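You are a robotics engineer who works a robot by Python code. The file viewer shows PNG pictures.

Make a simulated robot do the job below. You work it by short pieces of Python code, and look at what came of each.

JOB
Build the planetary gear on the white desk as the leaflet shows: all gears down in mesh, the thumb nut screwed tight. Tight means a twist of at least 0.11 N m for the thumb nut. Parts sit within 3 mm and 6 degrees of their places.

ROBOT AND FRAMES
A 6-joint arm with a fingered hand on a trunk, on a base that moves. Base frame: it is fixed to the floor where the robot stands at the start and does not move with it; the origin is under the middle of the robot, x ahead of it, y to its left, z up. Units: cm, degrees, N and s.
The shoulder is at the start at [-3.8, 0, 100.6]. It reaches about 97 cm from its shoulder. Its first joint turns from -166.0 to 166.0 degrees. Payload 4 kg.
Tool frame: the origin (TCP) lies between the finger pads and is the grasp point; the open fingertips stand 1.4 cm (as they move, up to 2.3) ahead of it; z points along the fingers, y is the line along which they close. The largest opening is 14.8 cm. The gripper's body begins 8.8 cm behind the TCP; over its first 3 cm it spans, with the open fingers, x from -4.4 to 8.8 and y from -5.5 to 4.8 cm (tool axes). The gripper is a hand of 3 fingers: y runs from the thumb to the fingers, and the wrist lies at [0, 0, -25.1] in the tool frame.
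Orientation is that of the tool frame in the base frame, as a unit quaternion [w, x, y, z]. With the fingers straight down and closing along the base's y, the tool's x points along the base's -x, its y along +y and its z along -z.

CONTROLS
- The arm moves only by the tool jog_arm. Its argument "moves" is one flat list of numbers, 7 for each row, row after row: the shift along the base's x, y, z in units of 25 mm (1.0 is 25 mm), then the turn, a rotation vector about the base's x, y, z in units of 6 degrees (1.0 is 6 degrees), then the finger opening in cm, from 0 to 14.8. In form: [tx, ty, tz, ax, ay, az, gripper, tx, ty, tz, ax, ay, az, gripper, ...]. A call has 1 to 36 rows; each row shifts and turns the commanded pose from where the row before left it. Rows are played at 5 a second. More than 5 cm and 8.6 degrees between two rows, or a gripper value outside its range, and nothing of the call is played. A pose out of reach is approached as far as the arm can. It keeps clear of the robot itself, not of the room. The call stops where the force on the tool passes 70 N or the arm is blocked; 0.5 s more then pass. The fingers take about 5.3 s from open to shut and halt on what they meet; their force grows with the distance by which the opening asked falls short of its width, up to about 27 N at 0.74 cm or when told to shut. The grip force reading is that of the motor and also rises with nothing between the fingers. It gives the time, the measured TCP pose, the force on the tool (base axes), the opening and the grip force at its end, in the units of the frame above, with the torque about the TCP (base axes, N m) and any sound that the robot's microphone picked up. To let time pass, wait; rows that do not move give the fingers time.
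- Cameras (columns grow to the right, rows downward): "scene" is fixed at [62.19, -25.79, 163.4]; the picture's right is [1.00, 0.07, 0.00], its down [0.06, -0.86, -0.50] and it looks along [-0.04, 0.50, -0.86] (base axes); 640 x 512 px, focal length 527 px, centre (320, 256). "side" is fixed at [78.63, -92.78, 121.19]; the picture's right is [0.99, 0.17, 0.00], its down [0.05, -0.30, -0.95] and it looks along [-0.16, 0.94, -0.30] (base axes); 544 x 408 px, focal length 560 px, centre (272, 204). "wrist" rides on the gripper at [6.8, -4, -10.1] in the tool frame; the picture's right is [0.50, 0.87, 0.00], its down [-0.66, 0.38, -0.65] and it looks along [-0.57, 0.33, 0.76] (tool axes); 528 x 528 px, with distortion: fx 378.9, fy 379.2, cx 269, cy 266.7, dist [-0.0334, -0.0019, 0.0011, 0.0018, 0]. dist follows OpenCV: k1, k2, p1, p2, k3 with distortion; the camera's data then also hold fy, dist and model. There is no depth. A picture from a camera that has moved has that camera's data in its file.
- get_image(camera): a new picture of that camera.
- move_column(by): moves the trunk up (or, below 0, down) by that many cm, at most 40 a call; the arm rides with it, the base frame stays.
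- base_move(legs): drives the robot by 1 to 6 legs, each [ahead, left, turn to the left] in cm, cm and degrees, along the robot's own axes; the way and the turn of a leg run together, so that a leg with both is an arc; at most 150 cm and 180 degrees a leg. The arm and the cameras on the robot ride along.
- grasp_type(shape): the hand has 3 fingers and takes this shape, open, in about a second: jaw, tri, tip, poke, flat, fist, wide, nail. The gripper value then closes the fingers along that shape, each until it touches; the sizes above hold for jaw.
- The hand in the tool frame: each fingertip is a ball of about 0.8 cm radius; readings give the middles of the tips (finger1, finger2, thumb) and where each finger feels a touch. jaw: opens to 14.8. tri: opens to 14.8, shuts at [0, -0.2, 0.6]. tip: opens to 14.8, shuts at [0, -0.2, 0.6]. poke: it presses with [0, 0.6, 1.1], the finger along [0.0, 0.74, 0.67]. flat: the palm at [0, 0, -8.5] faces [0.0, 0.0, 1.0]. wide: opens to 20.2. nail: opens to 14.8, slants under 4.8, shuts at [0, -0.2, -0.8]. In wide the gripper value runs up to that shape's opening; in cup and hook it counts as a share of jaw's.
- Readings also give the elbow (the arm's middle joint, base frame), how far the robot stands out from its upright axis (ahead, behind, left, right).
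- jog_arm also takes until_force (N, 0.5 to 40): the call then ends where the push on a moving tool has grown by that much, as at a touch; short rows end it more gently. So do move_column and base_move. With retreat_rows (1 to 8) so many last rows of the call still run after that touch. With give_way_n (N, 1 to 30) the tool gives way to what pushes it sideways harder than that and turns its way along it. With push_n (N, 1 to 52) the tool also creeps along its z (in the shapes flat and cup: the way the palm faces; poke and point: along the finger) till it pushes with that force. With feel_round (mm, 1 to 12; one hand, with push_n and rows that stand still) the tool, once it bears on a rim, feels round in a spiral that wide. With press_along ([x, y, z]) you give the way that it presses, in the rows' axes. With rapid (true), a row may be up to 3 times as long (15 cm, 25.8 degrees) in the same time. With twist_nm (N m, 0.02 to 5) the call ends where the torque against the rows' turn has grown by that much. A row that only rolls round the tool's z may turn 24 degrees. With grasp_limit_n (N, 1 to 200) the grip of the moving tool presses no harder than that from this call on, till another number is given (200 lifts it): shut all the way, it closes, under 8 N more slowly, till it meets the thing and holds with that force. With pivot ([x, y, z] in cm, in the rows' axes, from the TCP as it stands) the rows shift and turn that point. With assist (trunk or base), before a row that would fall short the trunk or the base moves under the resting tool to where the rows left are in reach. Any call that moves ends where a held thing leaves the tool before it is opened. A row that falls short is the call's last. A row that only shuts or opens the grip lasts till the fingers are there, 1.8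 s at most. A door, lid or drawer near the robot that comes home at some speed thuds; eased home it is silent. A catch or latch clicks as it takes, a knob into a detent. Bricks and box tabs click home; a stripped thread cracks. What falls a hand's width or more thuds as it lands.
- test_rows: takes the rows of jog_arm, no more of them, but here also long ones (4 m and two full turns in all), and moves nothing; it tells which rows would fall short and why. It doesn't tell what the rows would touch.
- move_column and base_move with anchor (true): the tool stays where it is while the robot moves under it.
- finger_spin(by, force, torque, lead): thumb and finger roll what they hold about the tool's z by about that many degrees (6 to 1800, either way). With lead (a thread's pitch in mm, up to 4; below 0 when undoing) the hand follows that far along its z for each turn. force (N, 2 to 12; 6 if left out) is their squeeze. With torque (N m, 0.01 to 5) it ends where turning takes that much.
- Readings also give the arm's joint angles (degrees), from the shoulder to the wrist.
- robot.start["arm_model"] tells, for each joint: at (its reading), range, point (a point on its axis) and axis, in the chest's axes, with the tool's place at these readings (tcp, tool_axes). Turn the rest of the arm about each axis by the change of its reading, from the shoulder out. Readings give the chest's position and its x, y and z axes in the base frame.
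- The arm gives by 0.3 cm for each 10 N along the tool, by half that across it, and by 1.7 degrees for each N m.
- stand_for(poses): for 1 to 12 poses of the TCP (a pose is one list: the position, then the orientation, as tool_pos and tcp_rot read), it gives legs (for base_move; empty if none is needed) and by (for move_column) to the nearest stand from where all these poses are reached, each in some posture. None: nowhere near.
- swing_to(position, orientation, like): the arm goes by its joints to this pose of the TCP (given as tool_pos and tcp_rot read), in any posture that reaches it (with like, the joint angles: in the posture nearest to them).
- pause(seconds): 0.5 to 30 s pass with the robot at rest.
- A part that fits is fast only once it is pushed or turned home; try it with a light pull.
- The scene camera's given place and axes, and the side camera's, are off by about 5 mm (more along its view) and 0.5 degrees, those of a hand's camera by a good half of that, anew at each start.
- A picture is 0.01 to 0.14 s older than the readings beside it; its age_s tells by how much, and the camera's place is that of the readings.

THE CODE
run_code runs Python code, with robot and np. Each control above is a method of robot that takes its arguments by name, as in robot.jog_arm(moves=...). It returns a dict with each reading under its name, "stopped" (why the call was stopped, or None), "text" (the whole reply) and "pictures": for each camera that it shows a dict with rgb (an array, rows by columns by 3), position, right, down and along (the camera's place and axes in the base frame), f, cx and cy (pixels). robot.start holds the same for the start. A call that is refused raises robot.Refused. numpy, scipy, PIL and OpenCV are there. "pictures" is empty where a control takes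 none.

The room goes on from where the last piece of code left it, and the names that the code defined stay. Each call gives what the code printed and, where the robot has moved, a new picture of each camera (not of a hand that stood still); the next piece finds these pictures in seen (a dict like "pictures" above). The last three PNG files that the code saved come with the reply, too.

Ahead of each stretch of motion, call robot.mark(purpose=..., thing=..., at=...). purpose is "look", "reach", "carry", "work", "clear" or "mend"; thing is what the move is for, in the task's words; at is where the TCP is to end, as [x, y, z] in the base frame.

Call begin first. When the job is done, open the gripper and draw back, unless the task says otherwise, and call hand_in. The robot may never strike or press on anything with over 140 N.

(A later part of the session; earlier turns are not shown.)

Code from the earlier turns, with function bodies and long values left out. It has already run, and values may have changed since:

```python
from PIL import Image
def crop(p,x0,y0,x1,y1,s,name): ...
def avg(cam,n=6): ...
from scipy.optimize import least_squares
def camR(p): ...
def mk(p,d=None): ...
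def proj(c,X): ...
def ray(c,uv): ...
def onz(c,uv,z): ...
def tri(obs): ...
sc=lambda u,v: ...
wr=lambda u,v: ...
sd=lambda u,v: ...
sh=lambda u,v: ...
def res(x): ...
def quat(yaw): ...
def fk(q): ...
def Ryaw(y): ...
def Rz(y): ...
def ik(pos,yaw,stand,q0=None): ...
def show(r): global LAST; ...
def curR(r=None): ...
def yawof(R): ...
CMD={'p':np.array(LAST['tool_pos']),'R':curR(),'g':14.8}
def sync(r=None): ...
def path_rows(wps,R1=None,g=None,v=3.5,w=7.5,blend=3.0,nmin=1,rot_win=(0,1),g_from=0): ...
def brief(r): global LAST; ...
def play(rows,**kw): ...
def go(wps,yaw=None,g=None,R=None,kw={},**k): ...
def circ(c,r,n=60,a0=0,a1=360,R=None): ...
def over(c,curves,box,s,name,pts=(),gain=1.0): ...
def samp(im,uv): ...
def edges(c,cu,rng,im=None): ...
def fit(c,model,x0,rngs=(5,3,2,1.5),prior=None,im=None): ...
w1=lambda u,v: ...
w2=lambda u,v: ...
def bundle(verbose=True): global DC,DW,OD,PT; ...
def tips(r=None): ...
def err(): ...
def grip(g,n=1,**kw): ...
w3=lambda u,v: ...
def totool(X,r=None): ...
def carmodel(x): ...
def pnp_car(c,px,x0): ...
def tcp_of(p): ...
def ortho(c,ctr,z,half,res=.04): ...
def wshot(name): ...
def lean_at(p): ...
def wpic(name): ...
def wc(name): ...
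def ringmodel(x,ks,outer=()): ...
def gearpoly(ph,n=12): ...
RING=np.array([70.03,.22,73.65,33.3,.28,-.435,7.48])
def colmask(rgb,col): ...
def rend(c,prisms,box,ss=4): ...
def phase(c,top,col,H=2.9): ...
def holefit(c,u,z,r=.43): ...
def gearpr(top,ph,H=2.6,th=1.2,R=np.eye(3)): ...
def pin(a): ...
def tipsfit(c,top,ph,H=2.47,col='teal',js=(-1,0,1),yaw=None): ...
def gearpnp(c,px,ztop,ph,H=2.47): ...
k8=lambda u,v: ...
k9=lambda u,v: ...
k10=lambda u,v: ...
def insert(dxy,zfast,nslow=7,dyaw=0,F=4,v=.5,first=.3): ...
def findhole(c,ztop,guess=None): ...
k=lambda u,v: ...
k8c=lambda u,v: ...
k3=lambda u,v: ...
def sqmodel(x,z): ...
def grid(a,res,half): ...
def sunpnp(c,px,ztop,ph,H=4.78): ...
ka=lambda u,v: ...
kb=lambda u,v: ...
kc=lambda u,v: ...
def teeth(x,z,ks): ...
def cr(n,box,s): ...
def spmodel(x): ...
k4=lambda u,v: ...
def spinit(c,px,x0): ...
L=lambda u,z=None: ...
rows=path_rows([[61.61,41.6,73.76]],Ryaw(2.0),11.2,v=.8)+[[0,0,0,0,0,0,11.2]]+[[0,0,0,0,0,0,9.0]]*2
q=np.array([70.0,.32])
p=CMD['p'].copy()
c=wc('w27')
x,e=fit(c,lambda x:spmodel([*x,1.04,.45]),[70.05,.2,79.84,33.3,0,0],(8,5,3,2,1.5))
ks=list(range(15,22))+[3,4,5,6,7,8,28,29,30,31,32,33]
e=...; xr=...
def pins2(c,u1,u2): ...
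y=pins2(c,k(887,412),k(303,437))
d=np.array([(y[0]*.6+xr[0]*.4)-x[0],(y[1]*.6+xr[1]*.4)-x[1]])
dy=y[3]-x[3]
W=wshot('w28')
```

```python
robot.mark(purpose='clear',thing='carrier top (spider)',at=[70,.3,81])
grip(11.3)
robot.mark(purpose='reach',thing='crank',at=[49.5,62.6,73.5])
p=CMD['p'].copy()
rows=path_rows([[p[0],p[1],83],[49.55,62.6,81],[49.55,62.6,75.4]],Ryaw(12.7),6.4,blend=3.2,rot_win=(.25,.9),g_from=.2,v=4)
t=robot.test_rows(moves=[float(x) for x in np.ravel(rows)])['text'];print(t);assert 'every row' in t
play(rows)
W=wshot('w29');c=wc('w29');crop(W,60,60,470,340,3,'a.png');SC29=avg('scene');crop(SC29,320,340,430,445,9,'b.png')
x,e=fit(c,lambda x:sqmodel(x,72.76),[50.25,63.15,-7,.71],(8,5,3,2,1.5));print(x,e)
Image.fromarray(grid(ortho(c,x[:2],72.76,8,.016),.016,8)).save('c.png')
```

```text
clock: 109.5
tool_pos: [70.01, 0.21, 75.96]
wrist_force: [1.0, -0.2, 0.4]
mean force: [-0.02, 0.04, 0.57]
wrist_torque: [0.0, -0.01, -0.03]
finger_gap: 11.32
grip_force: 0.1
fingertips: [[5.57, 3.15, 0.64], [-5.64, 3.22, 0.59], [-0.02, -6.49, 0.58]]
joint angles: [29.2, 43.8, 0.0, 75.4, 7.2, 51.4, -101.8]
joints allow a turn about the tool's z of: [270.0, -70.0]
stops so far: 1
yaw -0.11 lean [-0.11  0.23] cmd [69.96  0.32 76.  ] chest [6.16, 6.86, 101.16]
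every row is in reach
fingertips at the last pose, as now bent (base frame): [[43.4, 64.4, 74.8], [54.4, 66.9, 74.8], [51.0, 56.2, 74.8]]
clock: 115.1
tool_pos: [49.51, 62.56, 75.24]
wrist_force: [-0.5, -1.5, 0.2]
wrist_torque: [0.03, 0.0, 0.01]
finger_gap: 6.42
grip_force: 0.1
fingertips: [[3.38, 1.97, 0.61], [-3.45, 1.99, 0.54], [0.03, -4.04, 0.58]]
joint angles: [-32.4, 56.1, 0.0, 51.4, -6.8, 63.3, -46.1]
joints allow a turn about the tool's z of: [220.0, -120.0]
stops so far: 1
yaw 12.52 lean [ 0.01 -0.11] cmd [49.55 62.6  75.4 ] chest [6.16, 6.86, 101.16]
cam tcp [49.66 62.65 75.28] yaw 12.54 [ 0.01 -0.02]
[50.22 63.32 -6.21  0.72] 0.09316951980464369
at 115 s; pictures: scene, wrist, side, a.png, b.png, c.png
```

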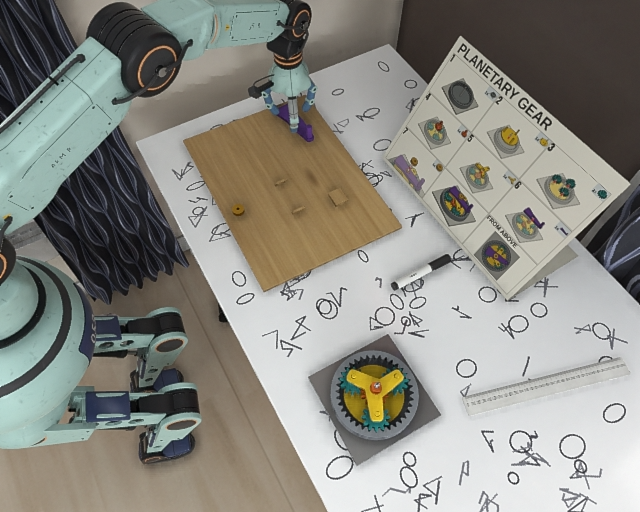

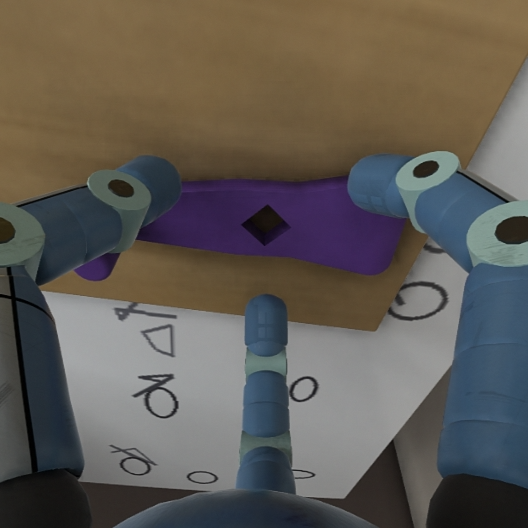

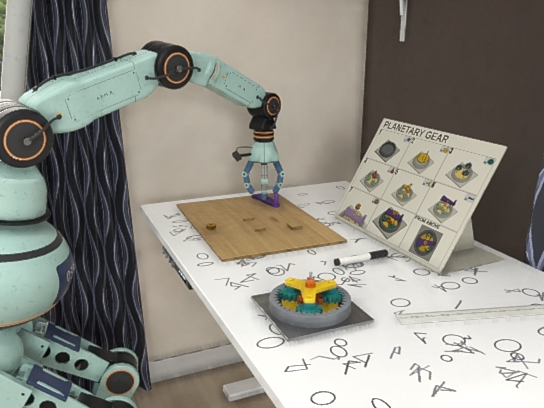

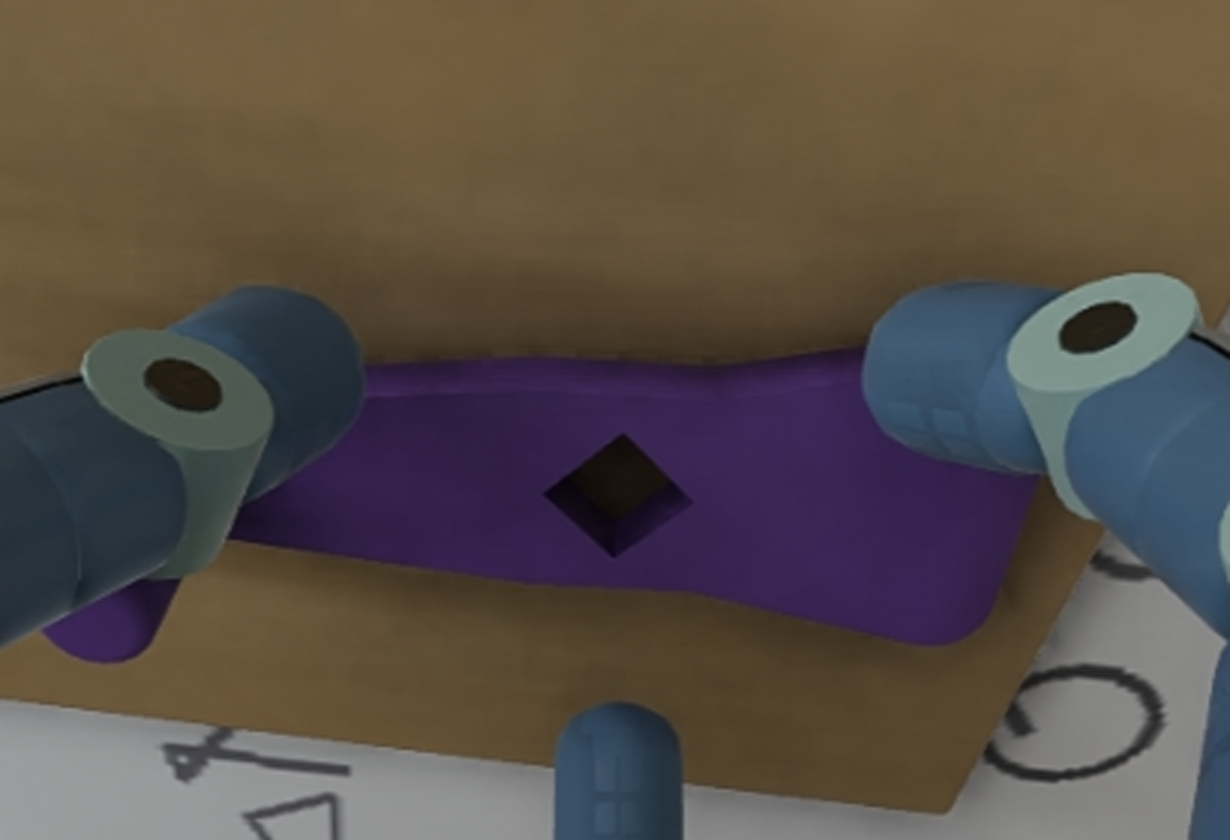

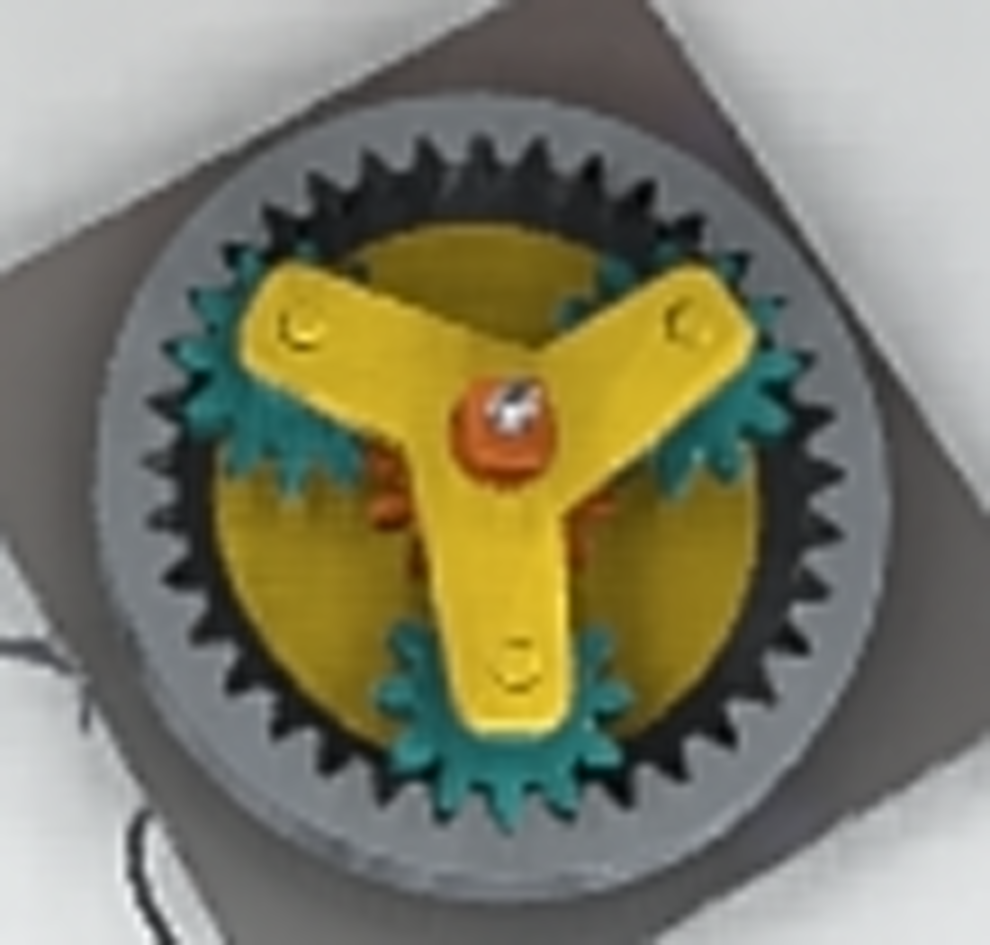

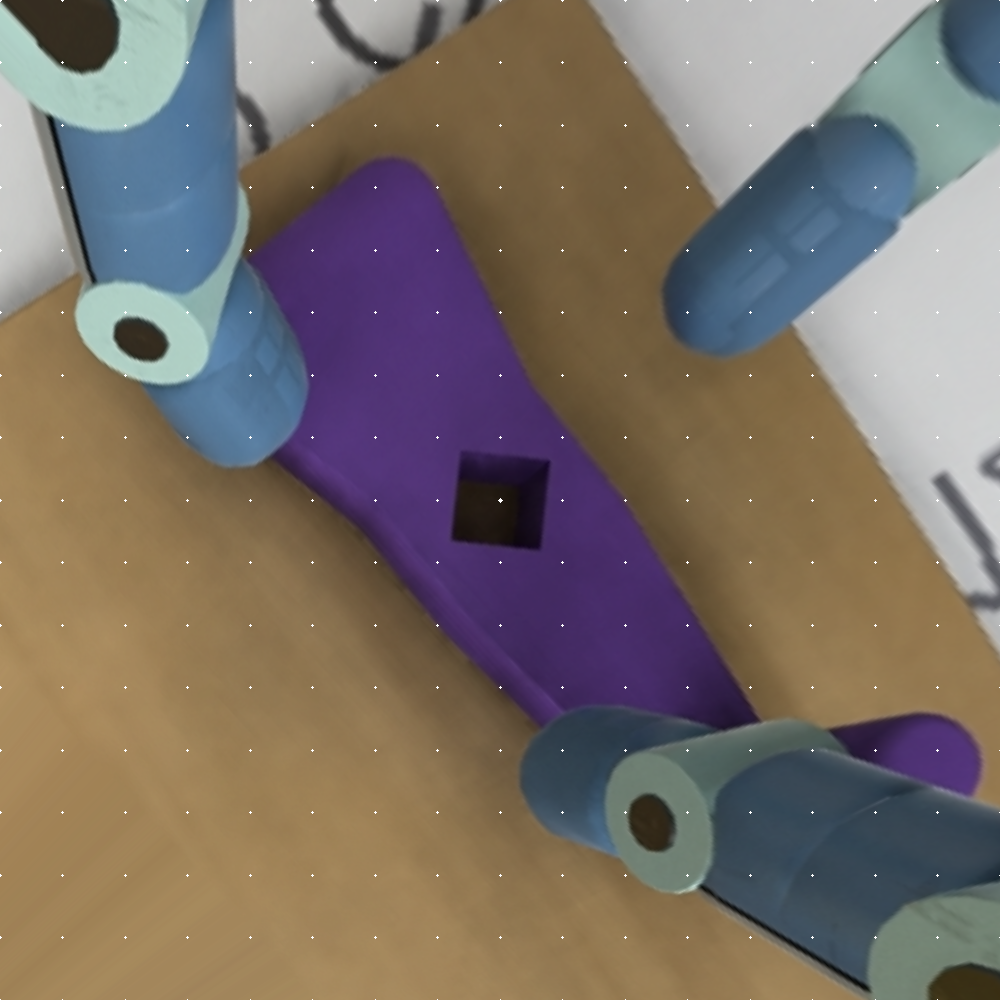

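```python
CMD['g']=6.8
insert(np.array([-.03,.05]),73.9,nslow=5,F=2.0,v=.45)
print(CMD['p'])
W=wshot('w30');crop(W,60,80,470,360,3,'a.png');crop(avg('side'),235,170,300,220,16,'b.png')
```

```text
clock: 117.3
tool_pos: [49.61, 62.5, 73.42]
wrist_force: [-0.3, -0.8, 1.2]
wrist_torque: [0.03, 0.0, 0.0]
finger_gap: 6.84
grip_force: 0.1
fingertips: [[3.62, 2.08, 0.65], [-3.65, 2.12, 0.55], [-0.08, -4.18, 0.58]]
touch: [[3.7, 2.15, 1.53], -, -]
joint angles: [-32.2, 57.6, 0.0, 51.5, -6.8, 61.6, -46.1]
joints allow a turn about the tool's z of: [210.0, -120.0]
stops so far: 1
stopped in row 8: the force on the tool changed by as much as was asked; the commanded pose now lies on the row's line, as far along as the tool got
yaw 12.52 lean [ 0.01 -0.11] cmd [49.61 62.5  73.42] chest [6.16, 6.85, 101.15]
[49.52 62.65 73.43]
cam tcp [49.61 62.66 73.44] yaw 12.53 [-0.14  0.03]
at 117 s; pictures: scene, wrist, side, a.png, b.png
```

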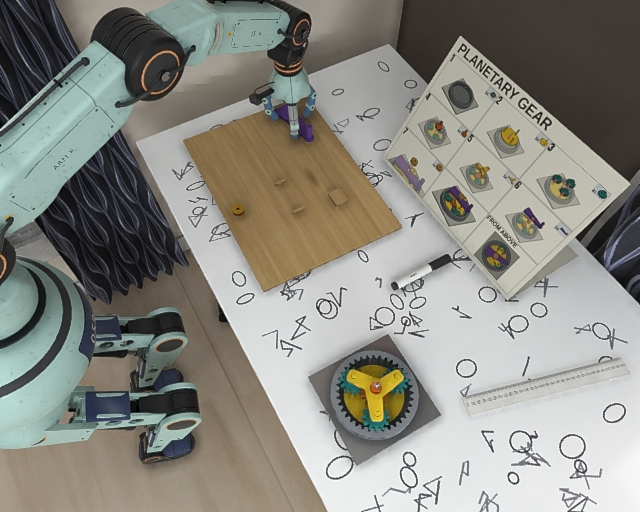

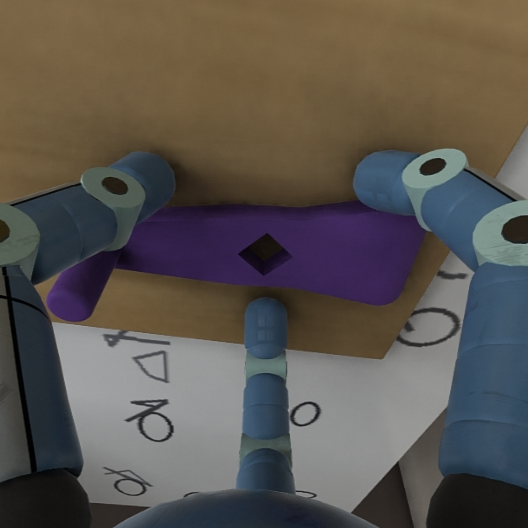

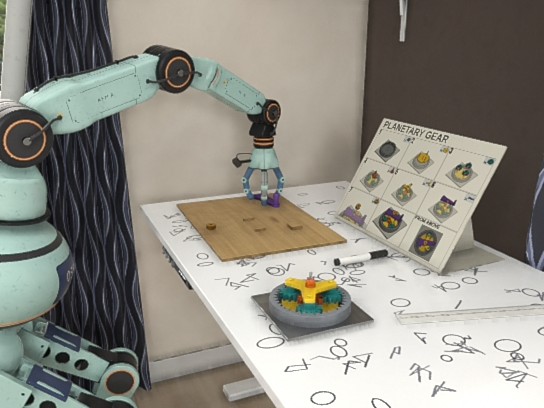

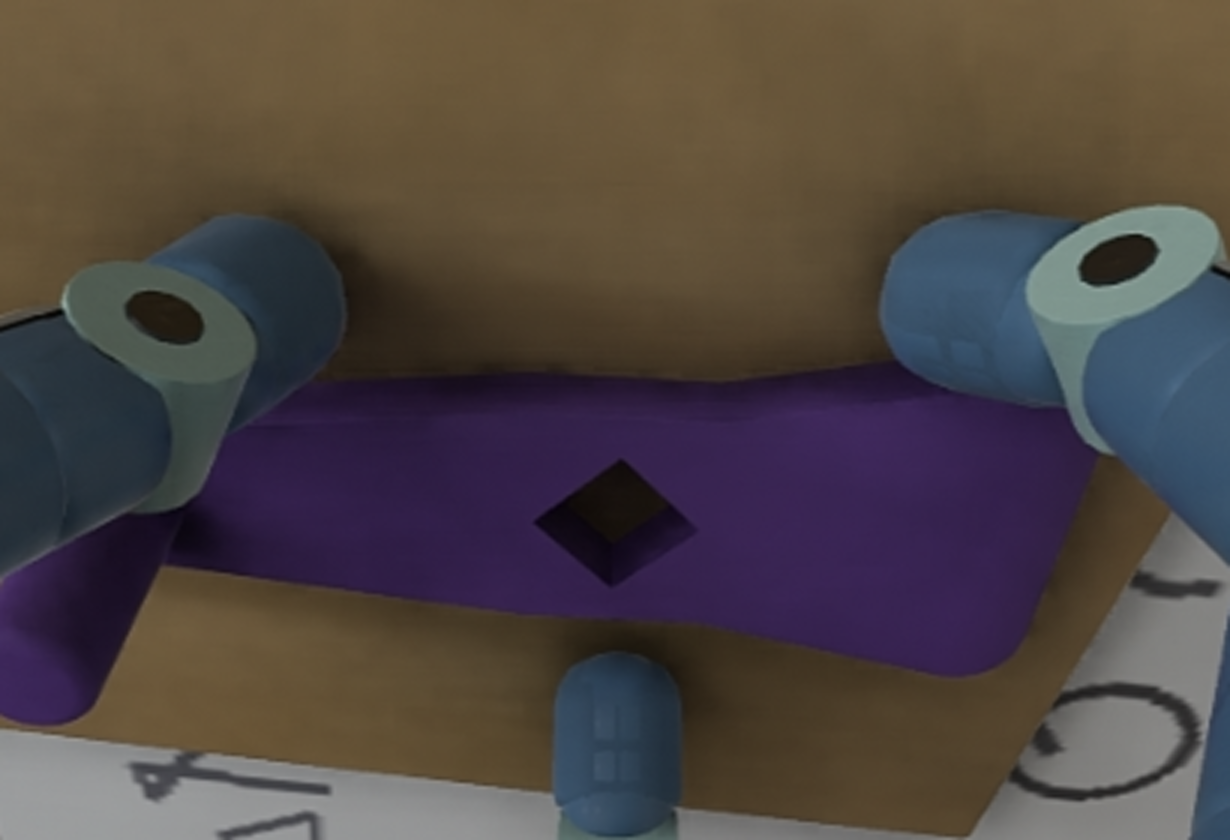

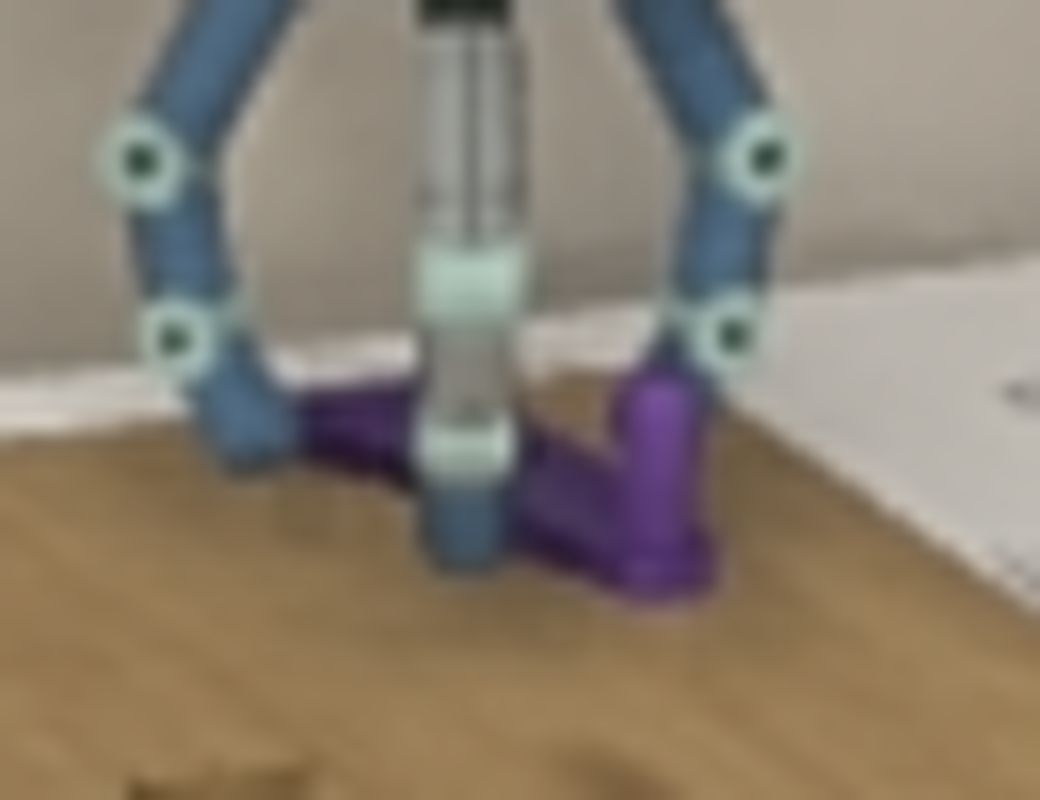

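```python
play([[0,0,.04/2.5,0,0,0,5.3],[0,0,0,0,0,0,5.3],[0,0,-.06/2.5,0,0,0,2.5],[0,0,0,0,0,0,2.5],[0,0,0,0,0,0,2.5]],grasp_limit_n=10)
W=wshot('w31');c=wc('w31');crop(W,60,80,470,360,3,'a.png');crop(avg('side'),235,170,300,220,16,'b.png')
for n in('w30','w31'):print(fit(wc(n),lambda x:sqmodel(x,72.76),[50.15,63.25,-6,.71],(8,5,3,2,1.5)))
```

```text
clock: 119.7
tool_pos: [49.61, 62.57, 73.56]
wrist_force: [-0.9, 0.2, 1.8]
mean force: [-0.55, -0.03, 1.92]
wrist_torque: [-0.01, -0.01, 0.0]
finger_gap: 3.78
grip_force: 10.3
fingertips: [[1.77, 0.64, 0.25], [-2.55, 1.63, 0.58], [0.04, -2.27, 0.39]]
touch: [[1.3, 0.82, 0.84], [-2.1, 1.42, 0.69], [-0.41, -2.14, 0.64]]
joint angles: [-32.3, 57.6, 0.0, 51.4, -6.9, 61.7, -46.1]
joints allow a turn about the tool's z of: [210.0, -120.0]
stops so far: 1
yaw 12.52 lean [ 0.01 -0.11] cmd [49.52 62.65 73.41] chest [6.15, 6.85, 101.15]
cam tcp [49.56 62.65 73.42] yaw 12.47 [-0.11  0.01]
(array([50.16, 63.3 , -6.21,  0.71]), np.float64(0.019015612298043556))
(array([49.86, 63.49, -4.95,  0.71]), np.float64(0.09397534162944116))
at 120 s; pictures: scene, wrist, side, a.png, b.png
```

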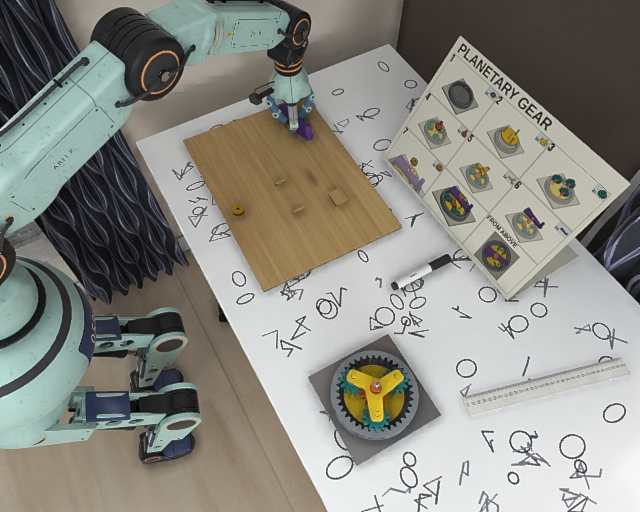

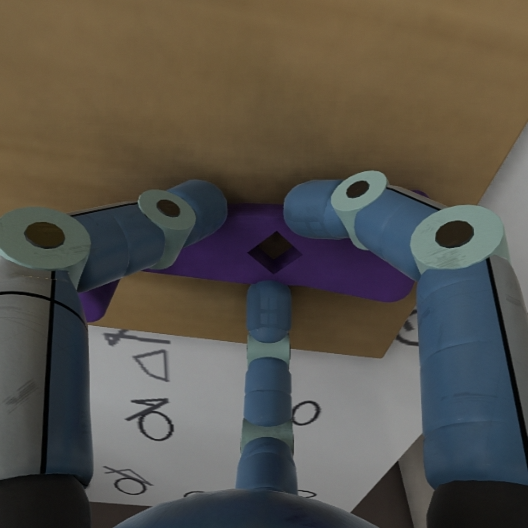

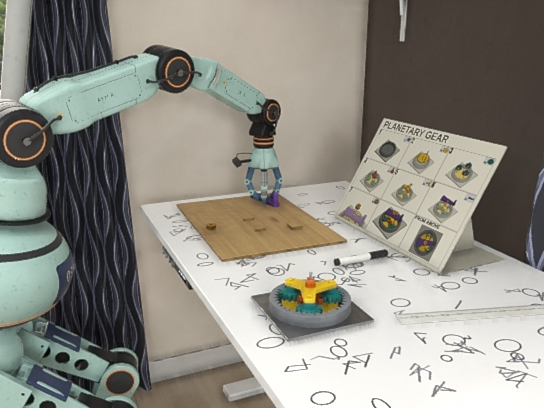

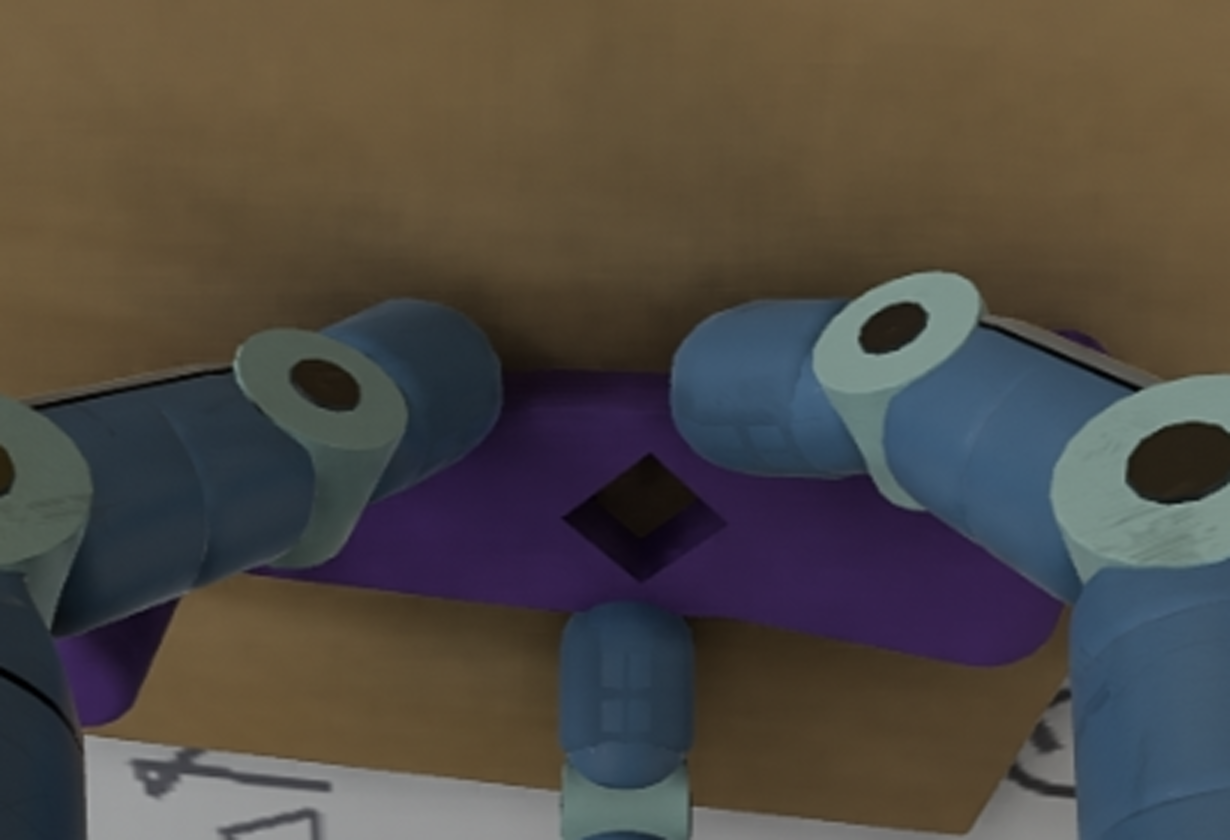

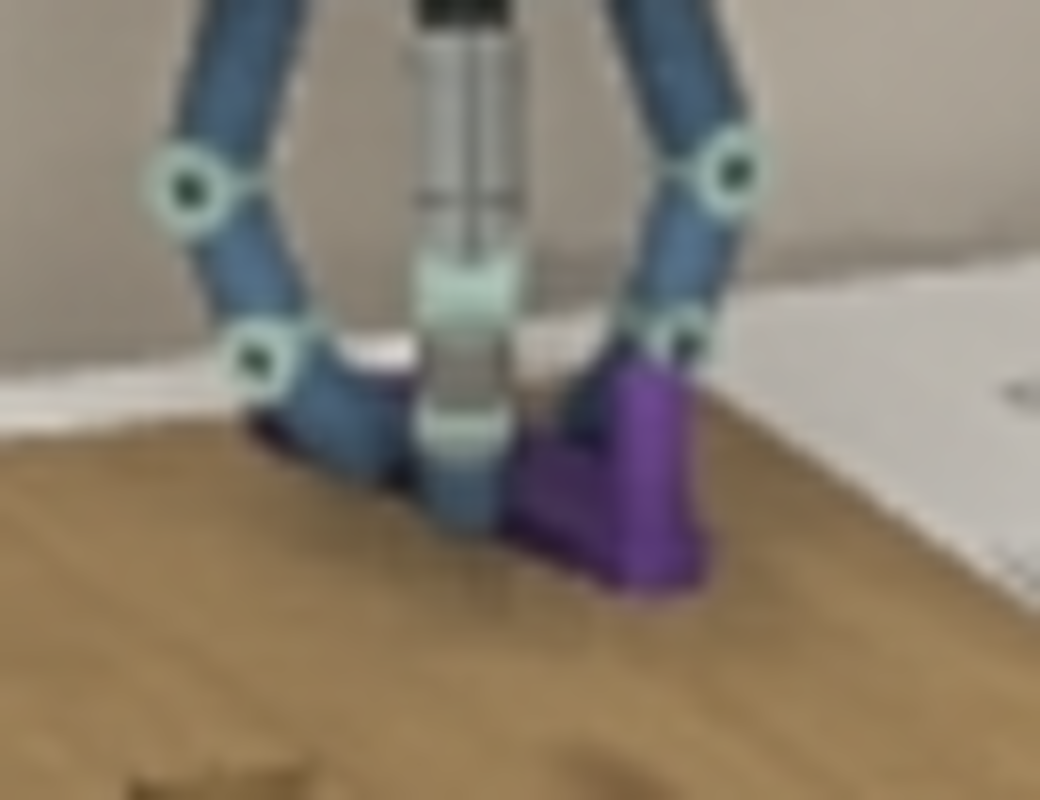

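```python
T=np.array([49.83,63.42,0])+Rz(130)@[3.4,0,0]
robot.mark(purpose='mend',thing='crank',at=[T[0],T[1],73.3])
grip(5.6)
p=CMD['p'].copy()
go([[p[0],p[1],75.2],[T[0],T[1],74.9]],yaw=-20,g=5.3,blend=1,v=1.2,rot_win=(.3,1),g_from=.4)
W=wshot('w32');c=wc('w32');crop(W,30,80,470,360,3,'a.png')
x,e=fit(c,lambda x:sqmodel(x,72.8),[49.86,63.45,-5,.71],(8,5,3,2,1.5));print(x,e)
Image.fromarray(grid(ortho(c,CMD['p'][:2],72.8,8,.016),.016,8)).save('c.png')
```

```text
clock: 120.8
tool_pos: [49.49, 62.66, 73.37]
wrist_force: [0.6, -0.3, 0.1]
mean force: [-0.04, 0.08, 1.05]
wrist_torque: [0.01, 0.07, 0.0]
finger_gap: 5.68
grip_force: 0.0
fingertips: [[3.18, 1.93, 0.63], [-3.16, 1.75, 0.59], [0.01, -3.54, 0.62]]
joint angles: [-32.3, 57.6, 0.0, 51.5, -6.8, 61.6, -46.1]
joints allow a turn about the tool's z of: [210.0, -120.0]
stops so far: 1
yaw 12.52 lean [ 0.01 -0.11] cmd [49.52 62.65 73.41] chest [6.16, 6.86, 101.15]
clock: 122.6
tool_pos: [47.65, 65.99, 74.83]
wrist_force: [0.3, 0.3, 0.2]
wrist_torque: [-0.02, 0.0, -0.01]
finger_gap: 5.43
grip_force: 0.0
fingertips: [[3.04, 1.72, 0.62], [-3.08, 1.67, 0.6], [0.05, -3.47, 0.5]]
joint angles: [-35.4, 61.2, 0.0, 42.2, -7.3, 67.8, -10.9]
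joints allow a turn about the tool's z of: [180.0, -160.0]
stops so far: 1
yaw -20.15 lean [ 0.05 -0.36] cmd [47.64 66.02 74.9 ] chest [6.17, 6.87, 101.16]
cam tcp [47.7  66.07 74.76] yaw -20.12 [ 0.2  -0.31]
[49.92 63.49 -6.72  0.71] 0.09617565803942853
at 123 s; pictures: scene, wrist, side, a.png, c.png
```

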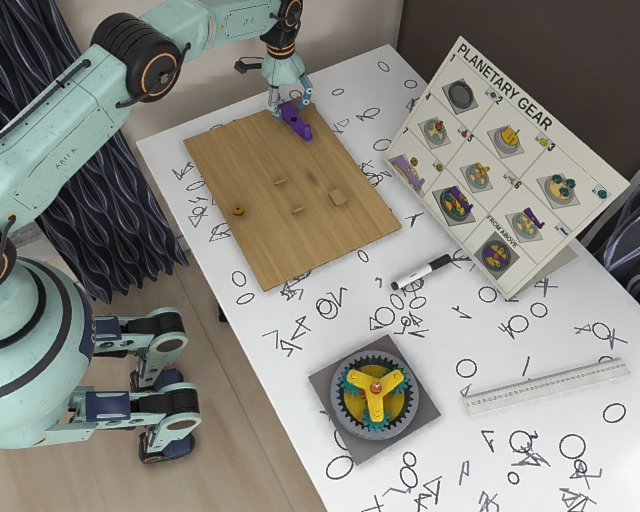

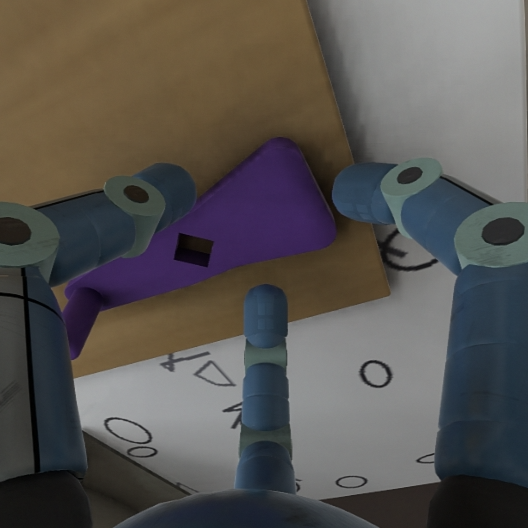

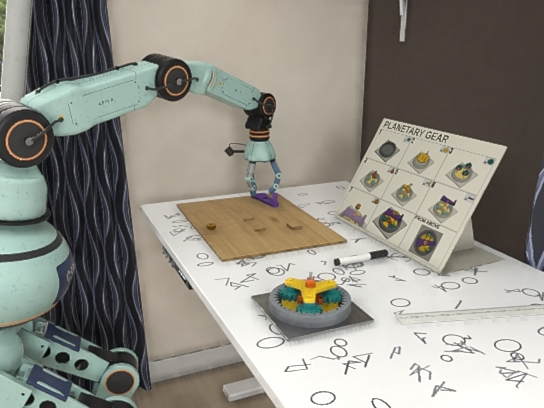

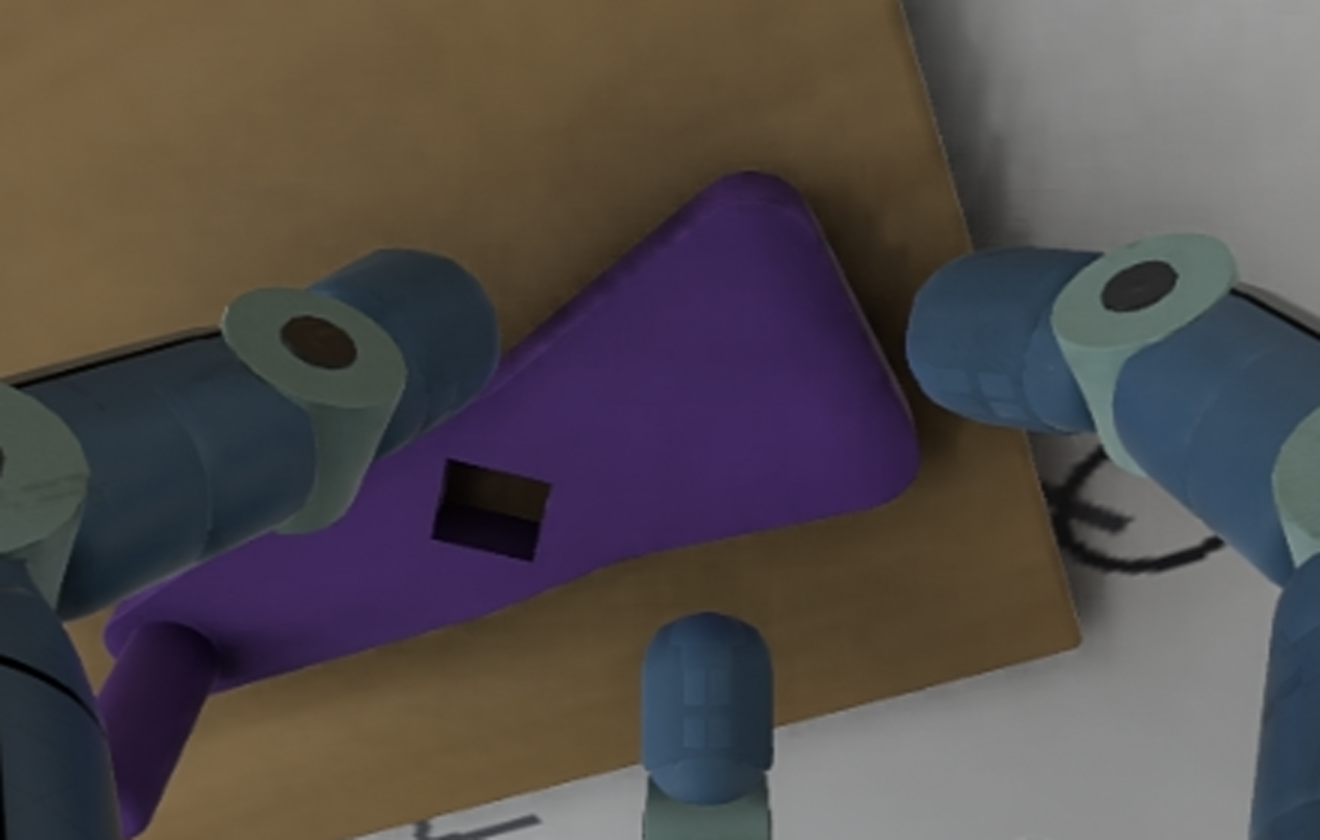

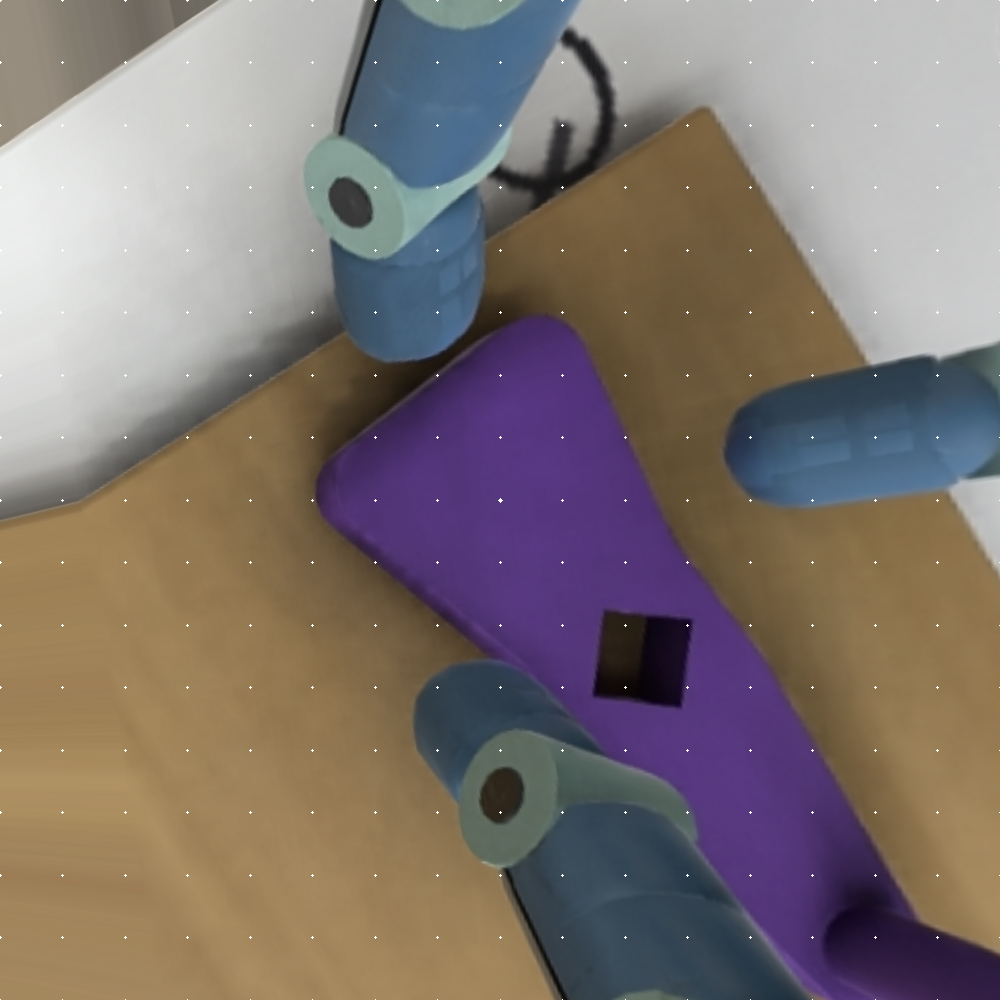

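```python
CMD['g']=4.7
insert(np.array([.22,-.02]),73.9,dyaw=-1.6,nslow=5,F=3.0,v=.4,first=.2)
print(CMD['p'])
W=wshot('w33');crop(W,30,80,470,360,3,'a.png')
```

```text
clock: 124.7
tool_pos: [47.94, 66.04, 73.47]
wrist_force: [-0.4, 0.0, 1.4]
wrist_torque: [0.01, -0.04, 0.02]
finger_gap: 4.72
grip_force: 0.0
fingertips: [[2.78, 1.56, 0.63], [-2.75, 1.64, 0.62], [0.04, -3.08, 0.67]]
touch: [-, [-2.69, 1.53, 1.46], -]
joint angles: [-35.0, 62.5, 0.0, 41.8, -7.1, 66.5, -9.9]
joints allow a turn about the tool's z of: [180.0, -160.0]
stops so far: 1
stopped in row 8: the force on the tool changed by as much as was asked; the commanded pose now lies on the row's line, as far along as the tool got
yaw -21.43 lean [ 0.11 -0.02] cmd [47.94 66.04 73.47] chest [6.16, 6.84, 101.15]
[47.86 66.   73.43]
cam tcp [47.97 66.02 73.39] yaw -21.41 [0.19 0.06]
at 125 s; pictures: scene, wrist, side, a.png
```

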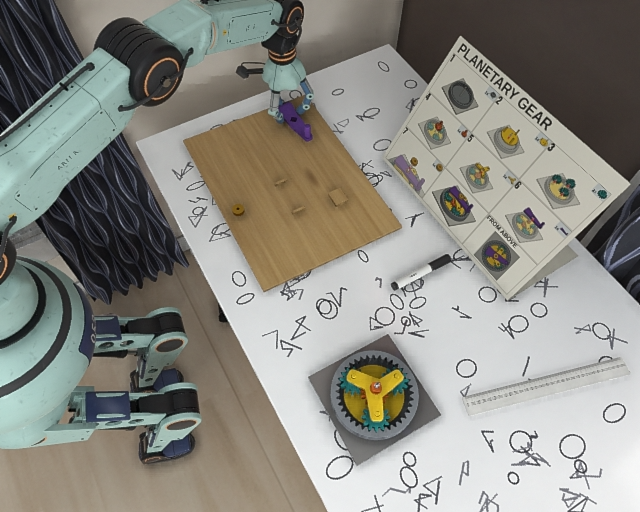

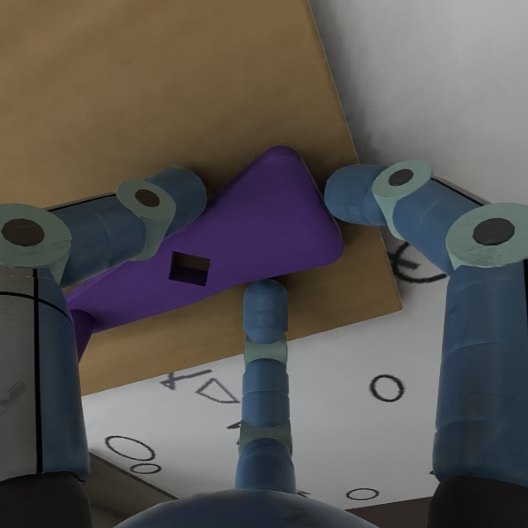

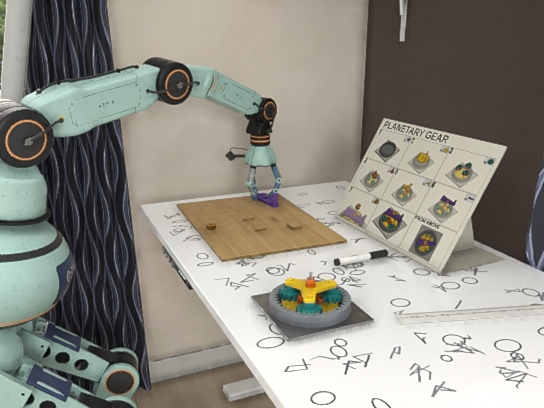

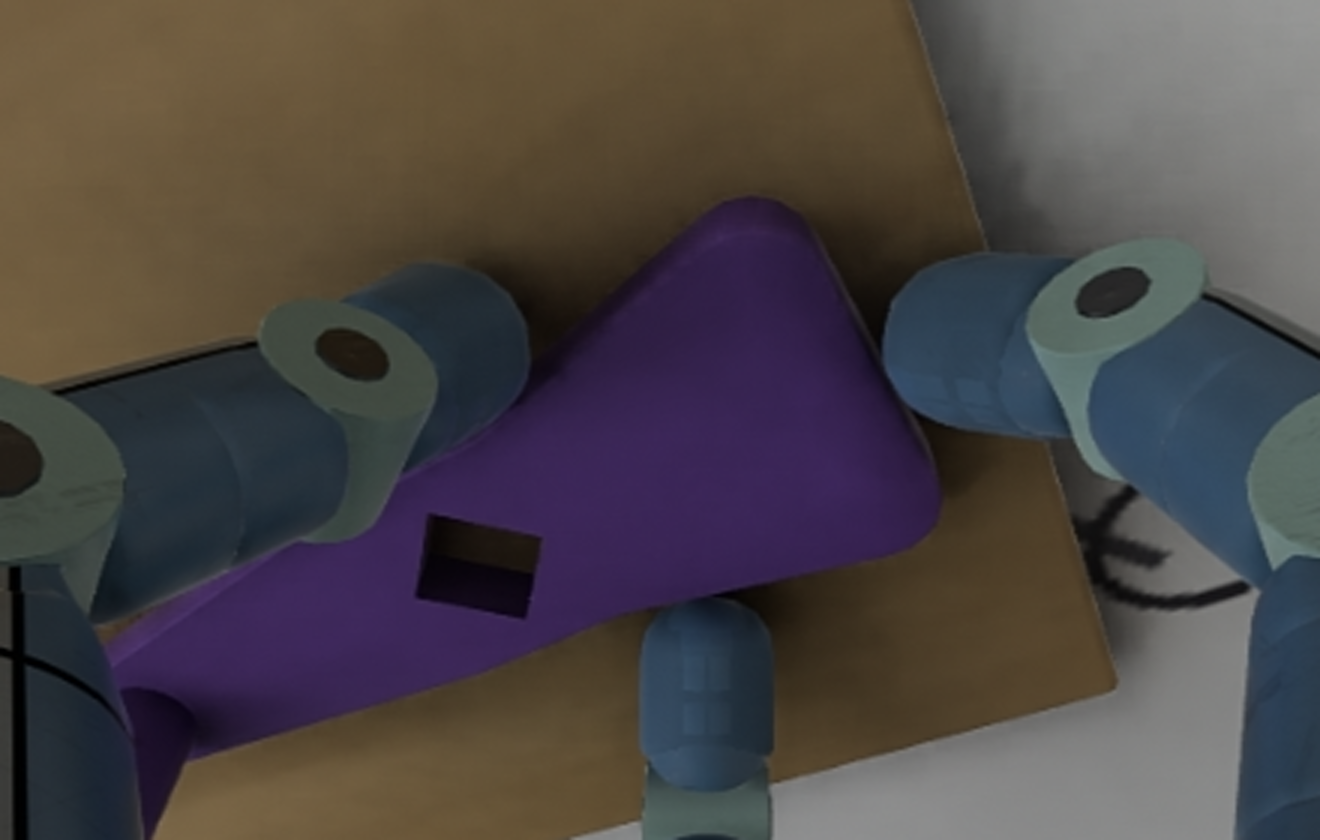

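```python
play([[0,0,0,0,0,0,4.15],[0,0,-.12/2.5,0,0,0,4.15],[0,0,0,0,0,0,2.5],[0,0,0,0,0,0,2.5]],grasp_limit_n=9)
W=wshot('w34');c=wc('w34');crop(W,30,80,470,360,3,'a.png')
for n in('w33','w34'):print(fit(wc(n),lambda x:sqmodel(x,72.8),[49.92,63.49,-6.7,.71],(8,5,3,2,1.5)))
```

```text
clock: 126.0
tool_pos: [48.01, 65.9, 73.38]
wrist_force: [-0.5, -0.3, 2.5]
mean force: [0.11, 0.11, 1.73]
wrist_torque: [0.0, -0.01, -0.01]
finger_gap: 4.28
grip_force: 8.4
fingertips: [[2.46, 1.44, 0.46], [-2.19, 1.45, 0.4], [0.02, -2.78, 0.46]]
touch: [[2.06, 1.1, 0.59], [-2.03, 1.0, 0.71], [-0.19, -2.31, 0.58]]
joint angles: [-35.0, 62.4, 0.0, 42.2, -7.0, 66.3, -9.9]
joints allow a turn about the tool's z of: [180.0, -160.0]
stops so far: 1
yaw -21.43 lean [ 0.11 -0.02] cmd [47.86 66.   73.31] chest [6.15, 6.85, 101.16]
cam tcp [47.89 65.96 73.21] yaw -21.37 [0.12 0.07]
(array([49.79, 63.47, -6.78,  0.7 ]), np.float64(0.10517388545300363))
(array([49.82, 63.41, -6.9 ,  0.7 ]), np.float64(0.10024426070107967))
at 126 s; pictures: scene, wrist, side, a.png
```

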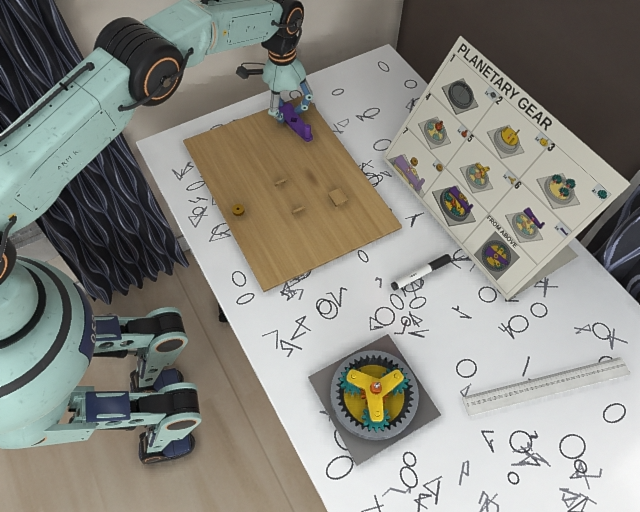

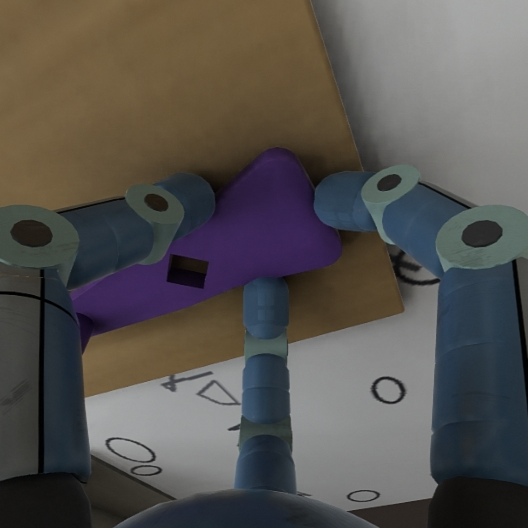

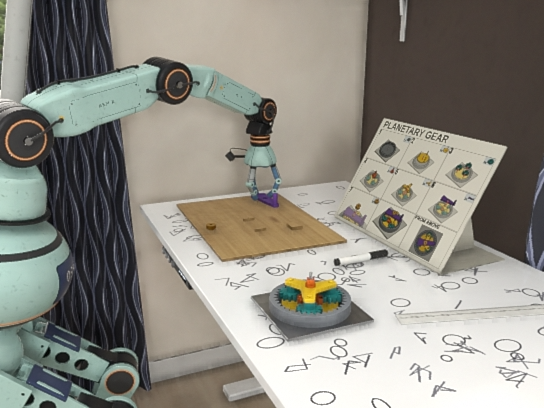

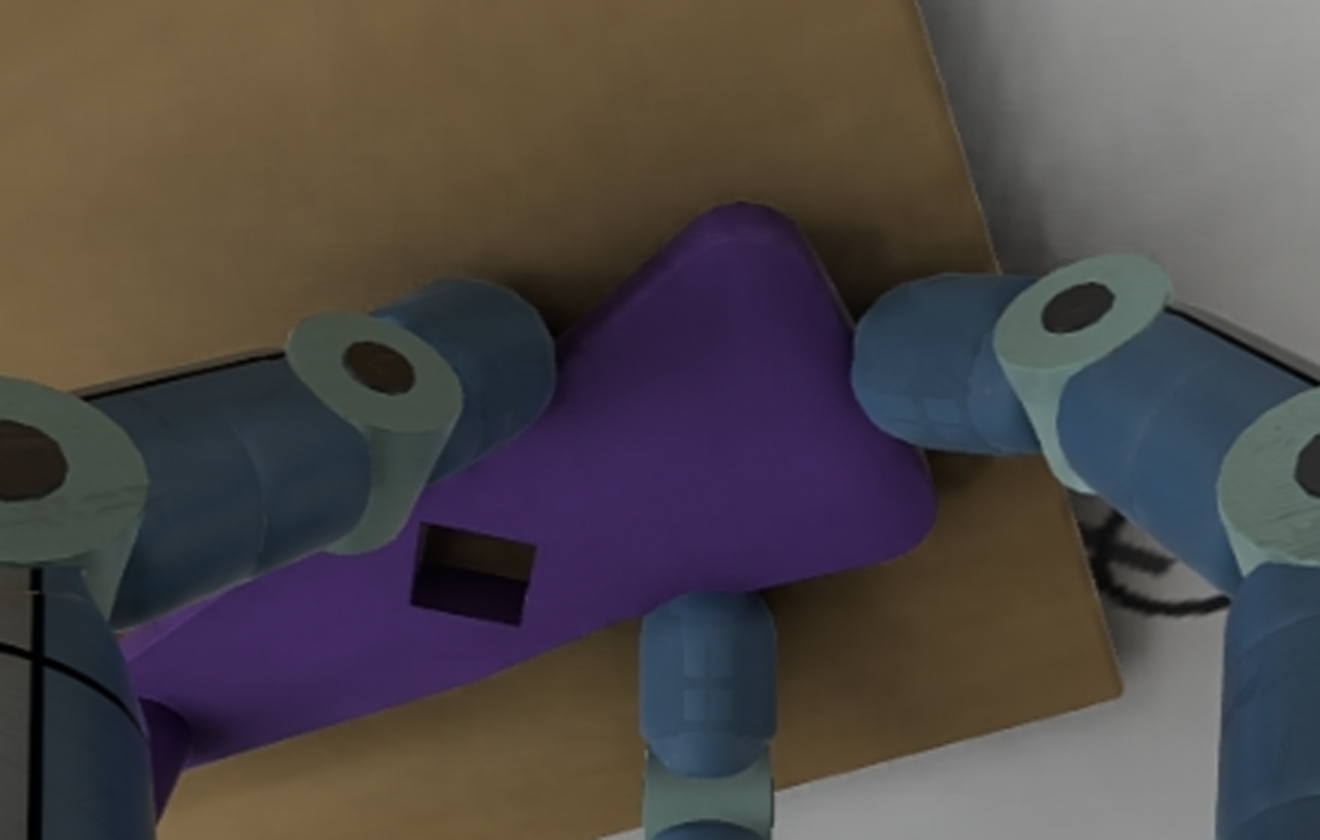

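```python
robot.mark(purpose='carry',thing='crank',at=[67.6,2.3,77.9])
play([[0,0,.4/2.5,0,0,0,2.5]]*2+[[0,0,0,0,0,0,2.5]]*4)
W=wshot('w35');c=wc('w35');crop(W,30,80,470,360,3,'a.png');crop(avg('side'),235,170,300,220,16,'b.png')
print(fit(c,lambda x:sqmodel(x,73.6),[49.85,63.42,-6.7,.71],(8,5,3,2,1.5)))
```

```text
clock: 127.3
tool_pos: [47.87, 65.95, 73.92]
wrist_force: [-0.5, -0.5, -0.8]
mean force: [-0.1, -0.07, 0.01]
wrist_torque: [0.01, -0.02, 0.0]
finger_gap: 4.28
grip_force: 9.0
fingertips: [[2.46, 1.44, 0.46], [-2.3, 1.33, 0.51], [0.02, -2.78, 0.46]]
touch: [[1.93, 1.08, 0.46], [-1.92, 0.86, 0.53], [-0.24, -2.22, 0.57]]
joint angles: [-35.0, 61.8, 0.0, 42.3, -7.0, 66.8, -10.0]
joints allow a turn about the tool's z of: [180.0, -160.0]
stops so far: 1
yaw -21.43 lean [ 0.11 -0.02] cmd [47.86 66.   74.11] chest [6.17, 6.86, 101.16]
cam tcp [47.98 65.89 74.11] yaw -21.44 [0.15 0.11]
(array([49.72, 63.4 , -6.85,  0.69]), np.float64(0.1954008235106358))
at 127 s; pictures: scene, wrist, side, a.png, b.png
```

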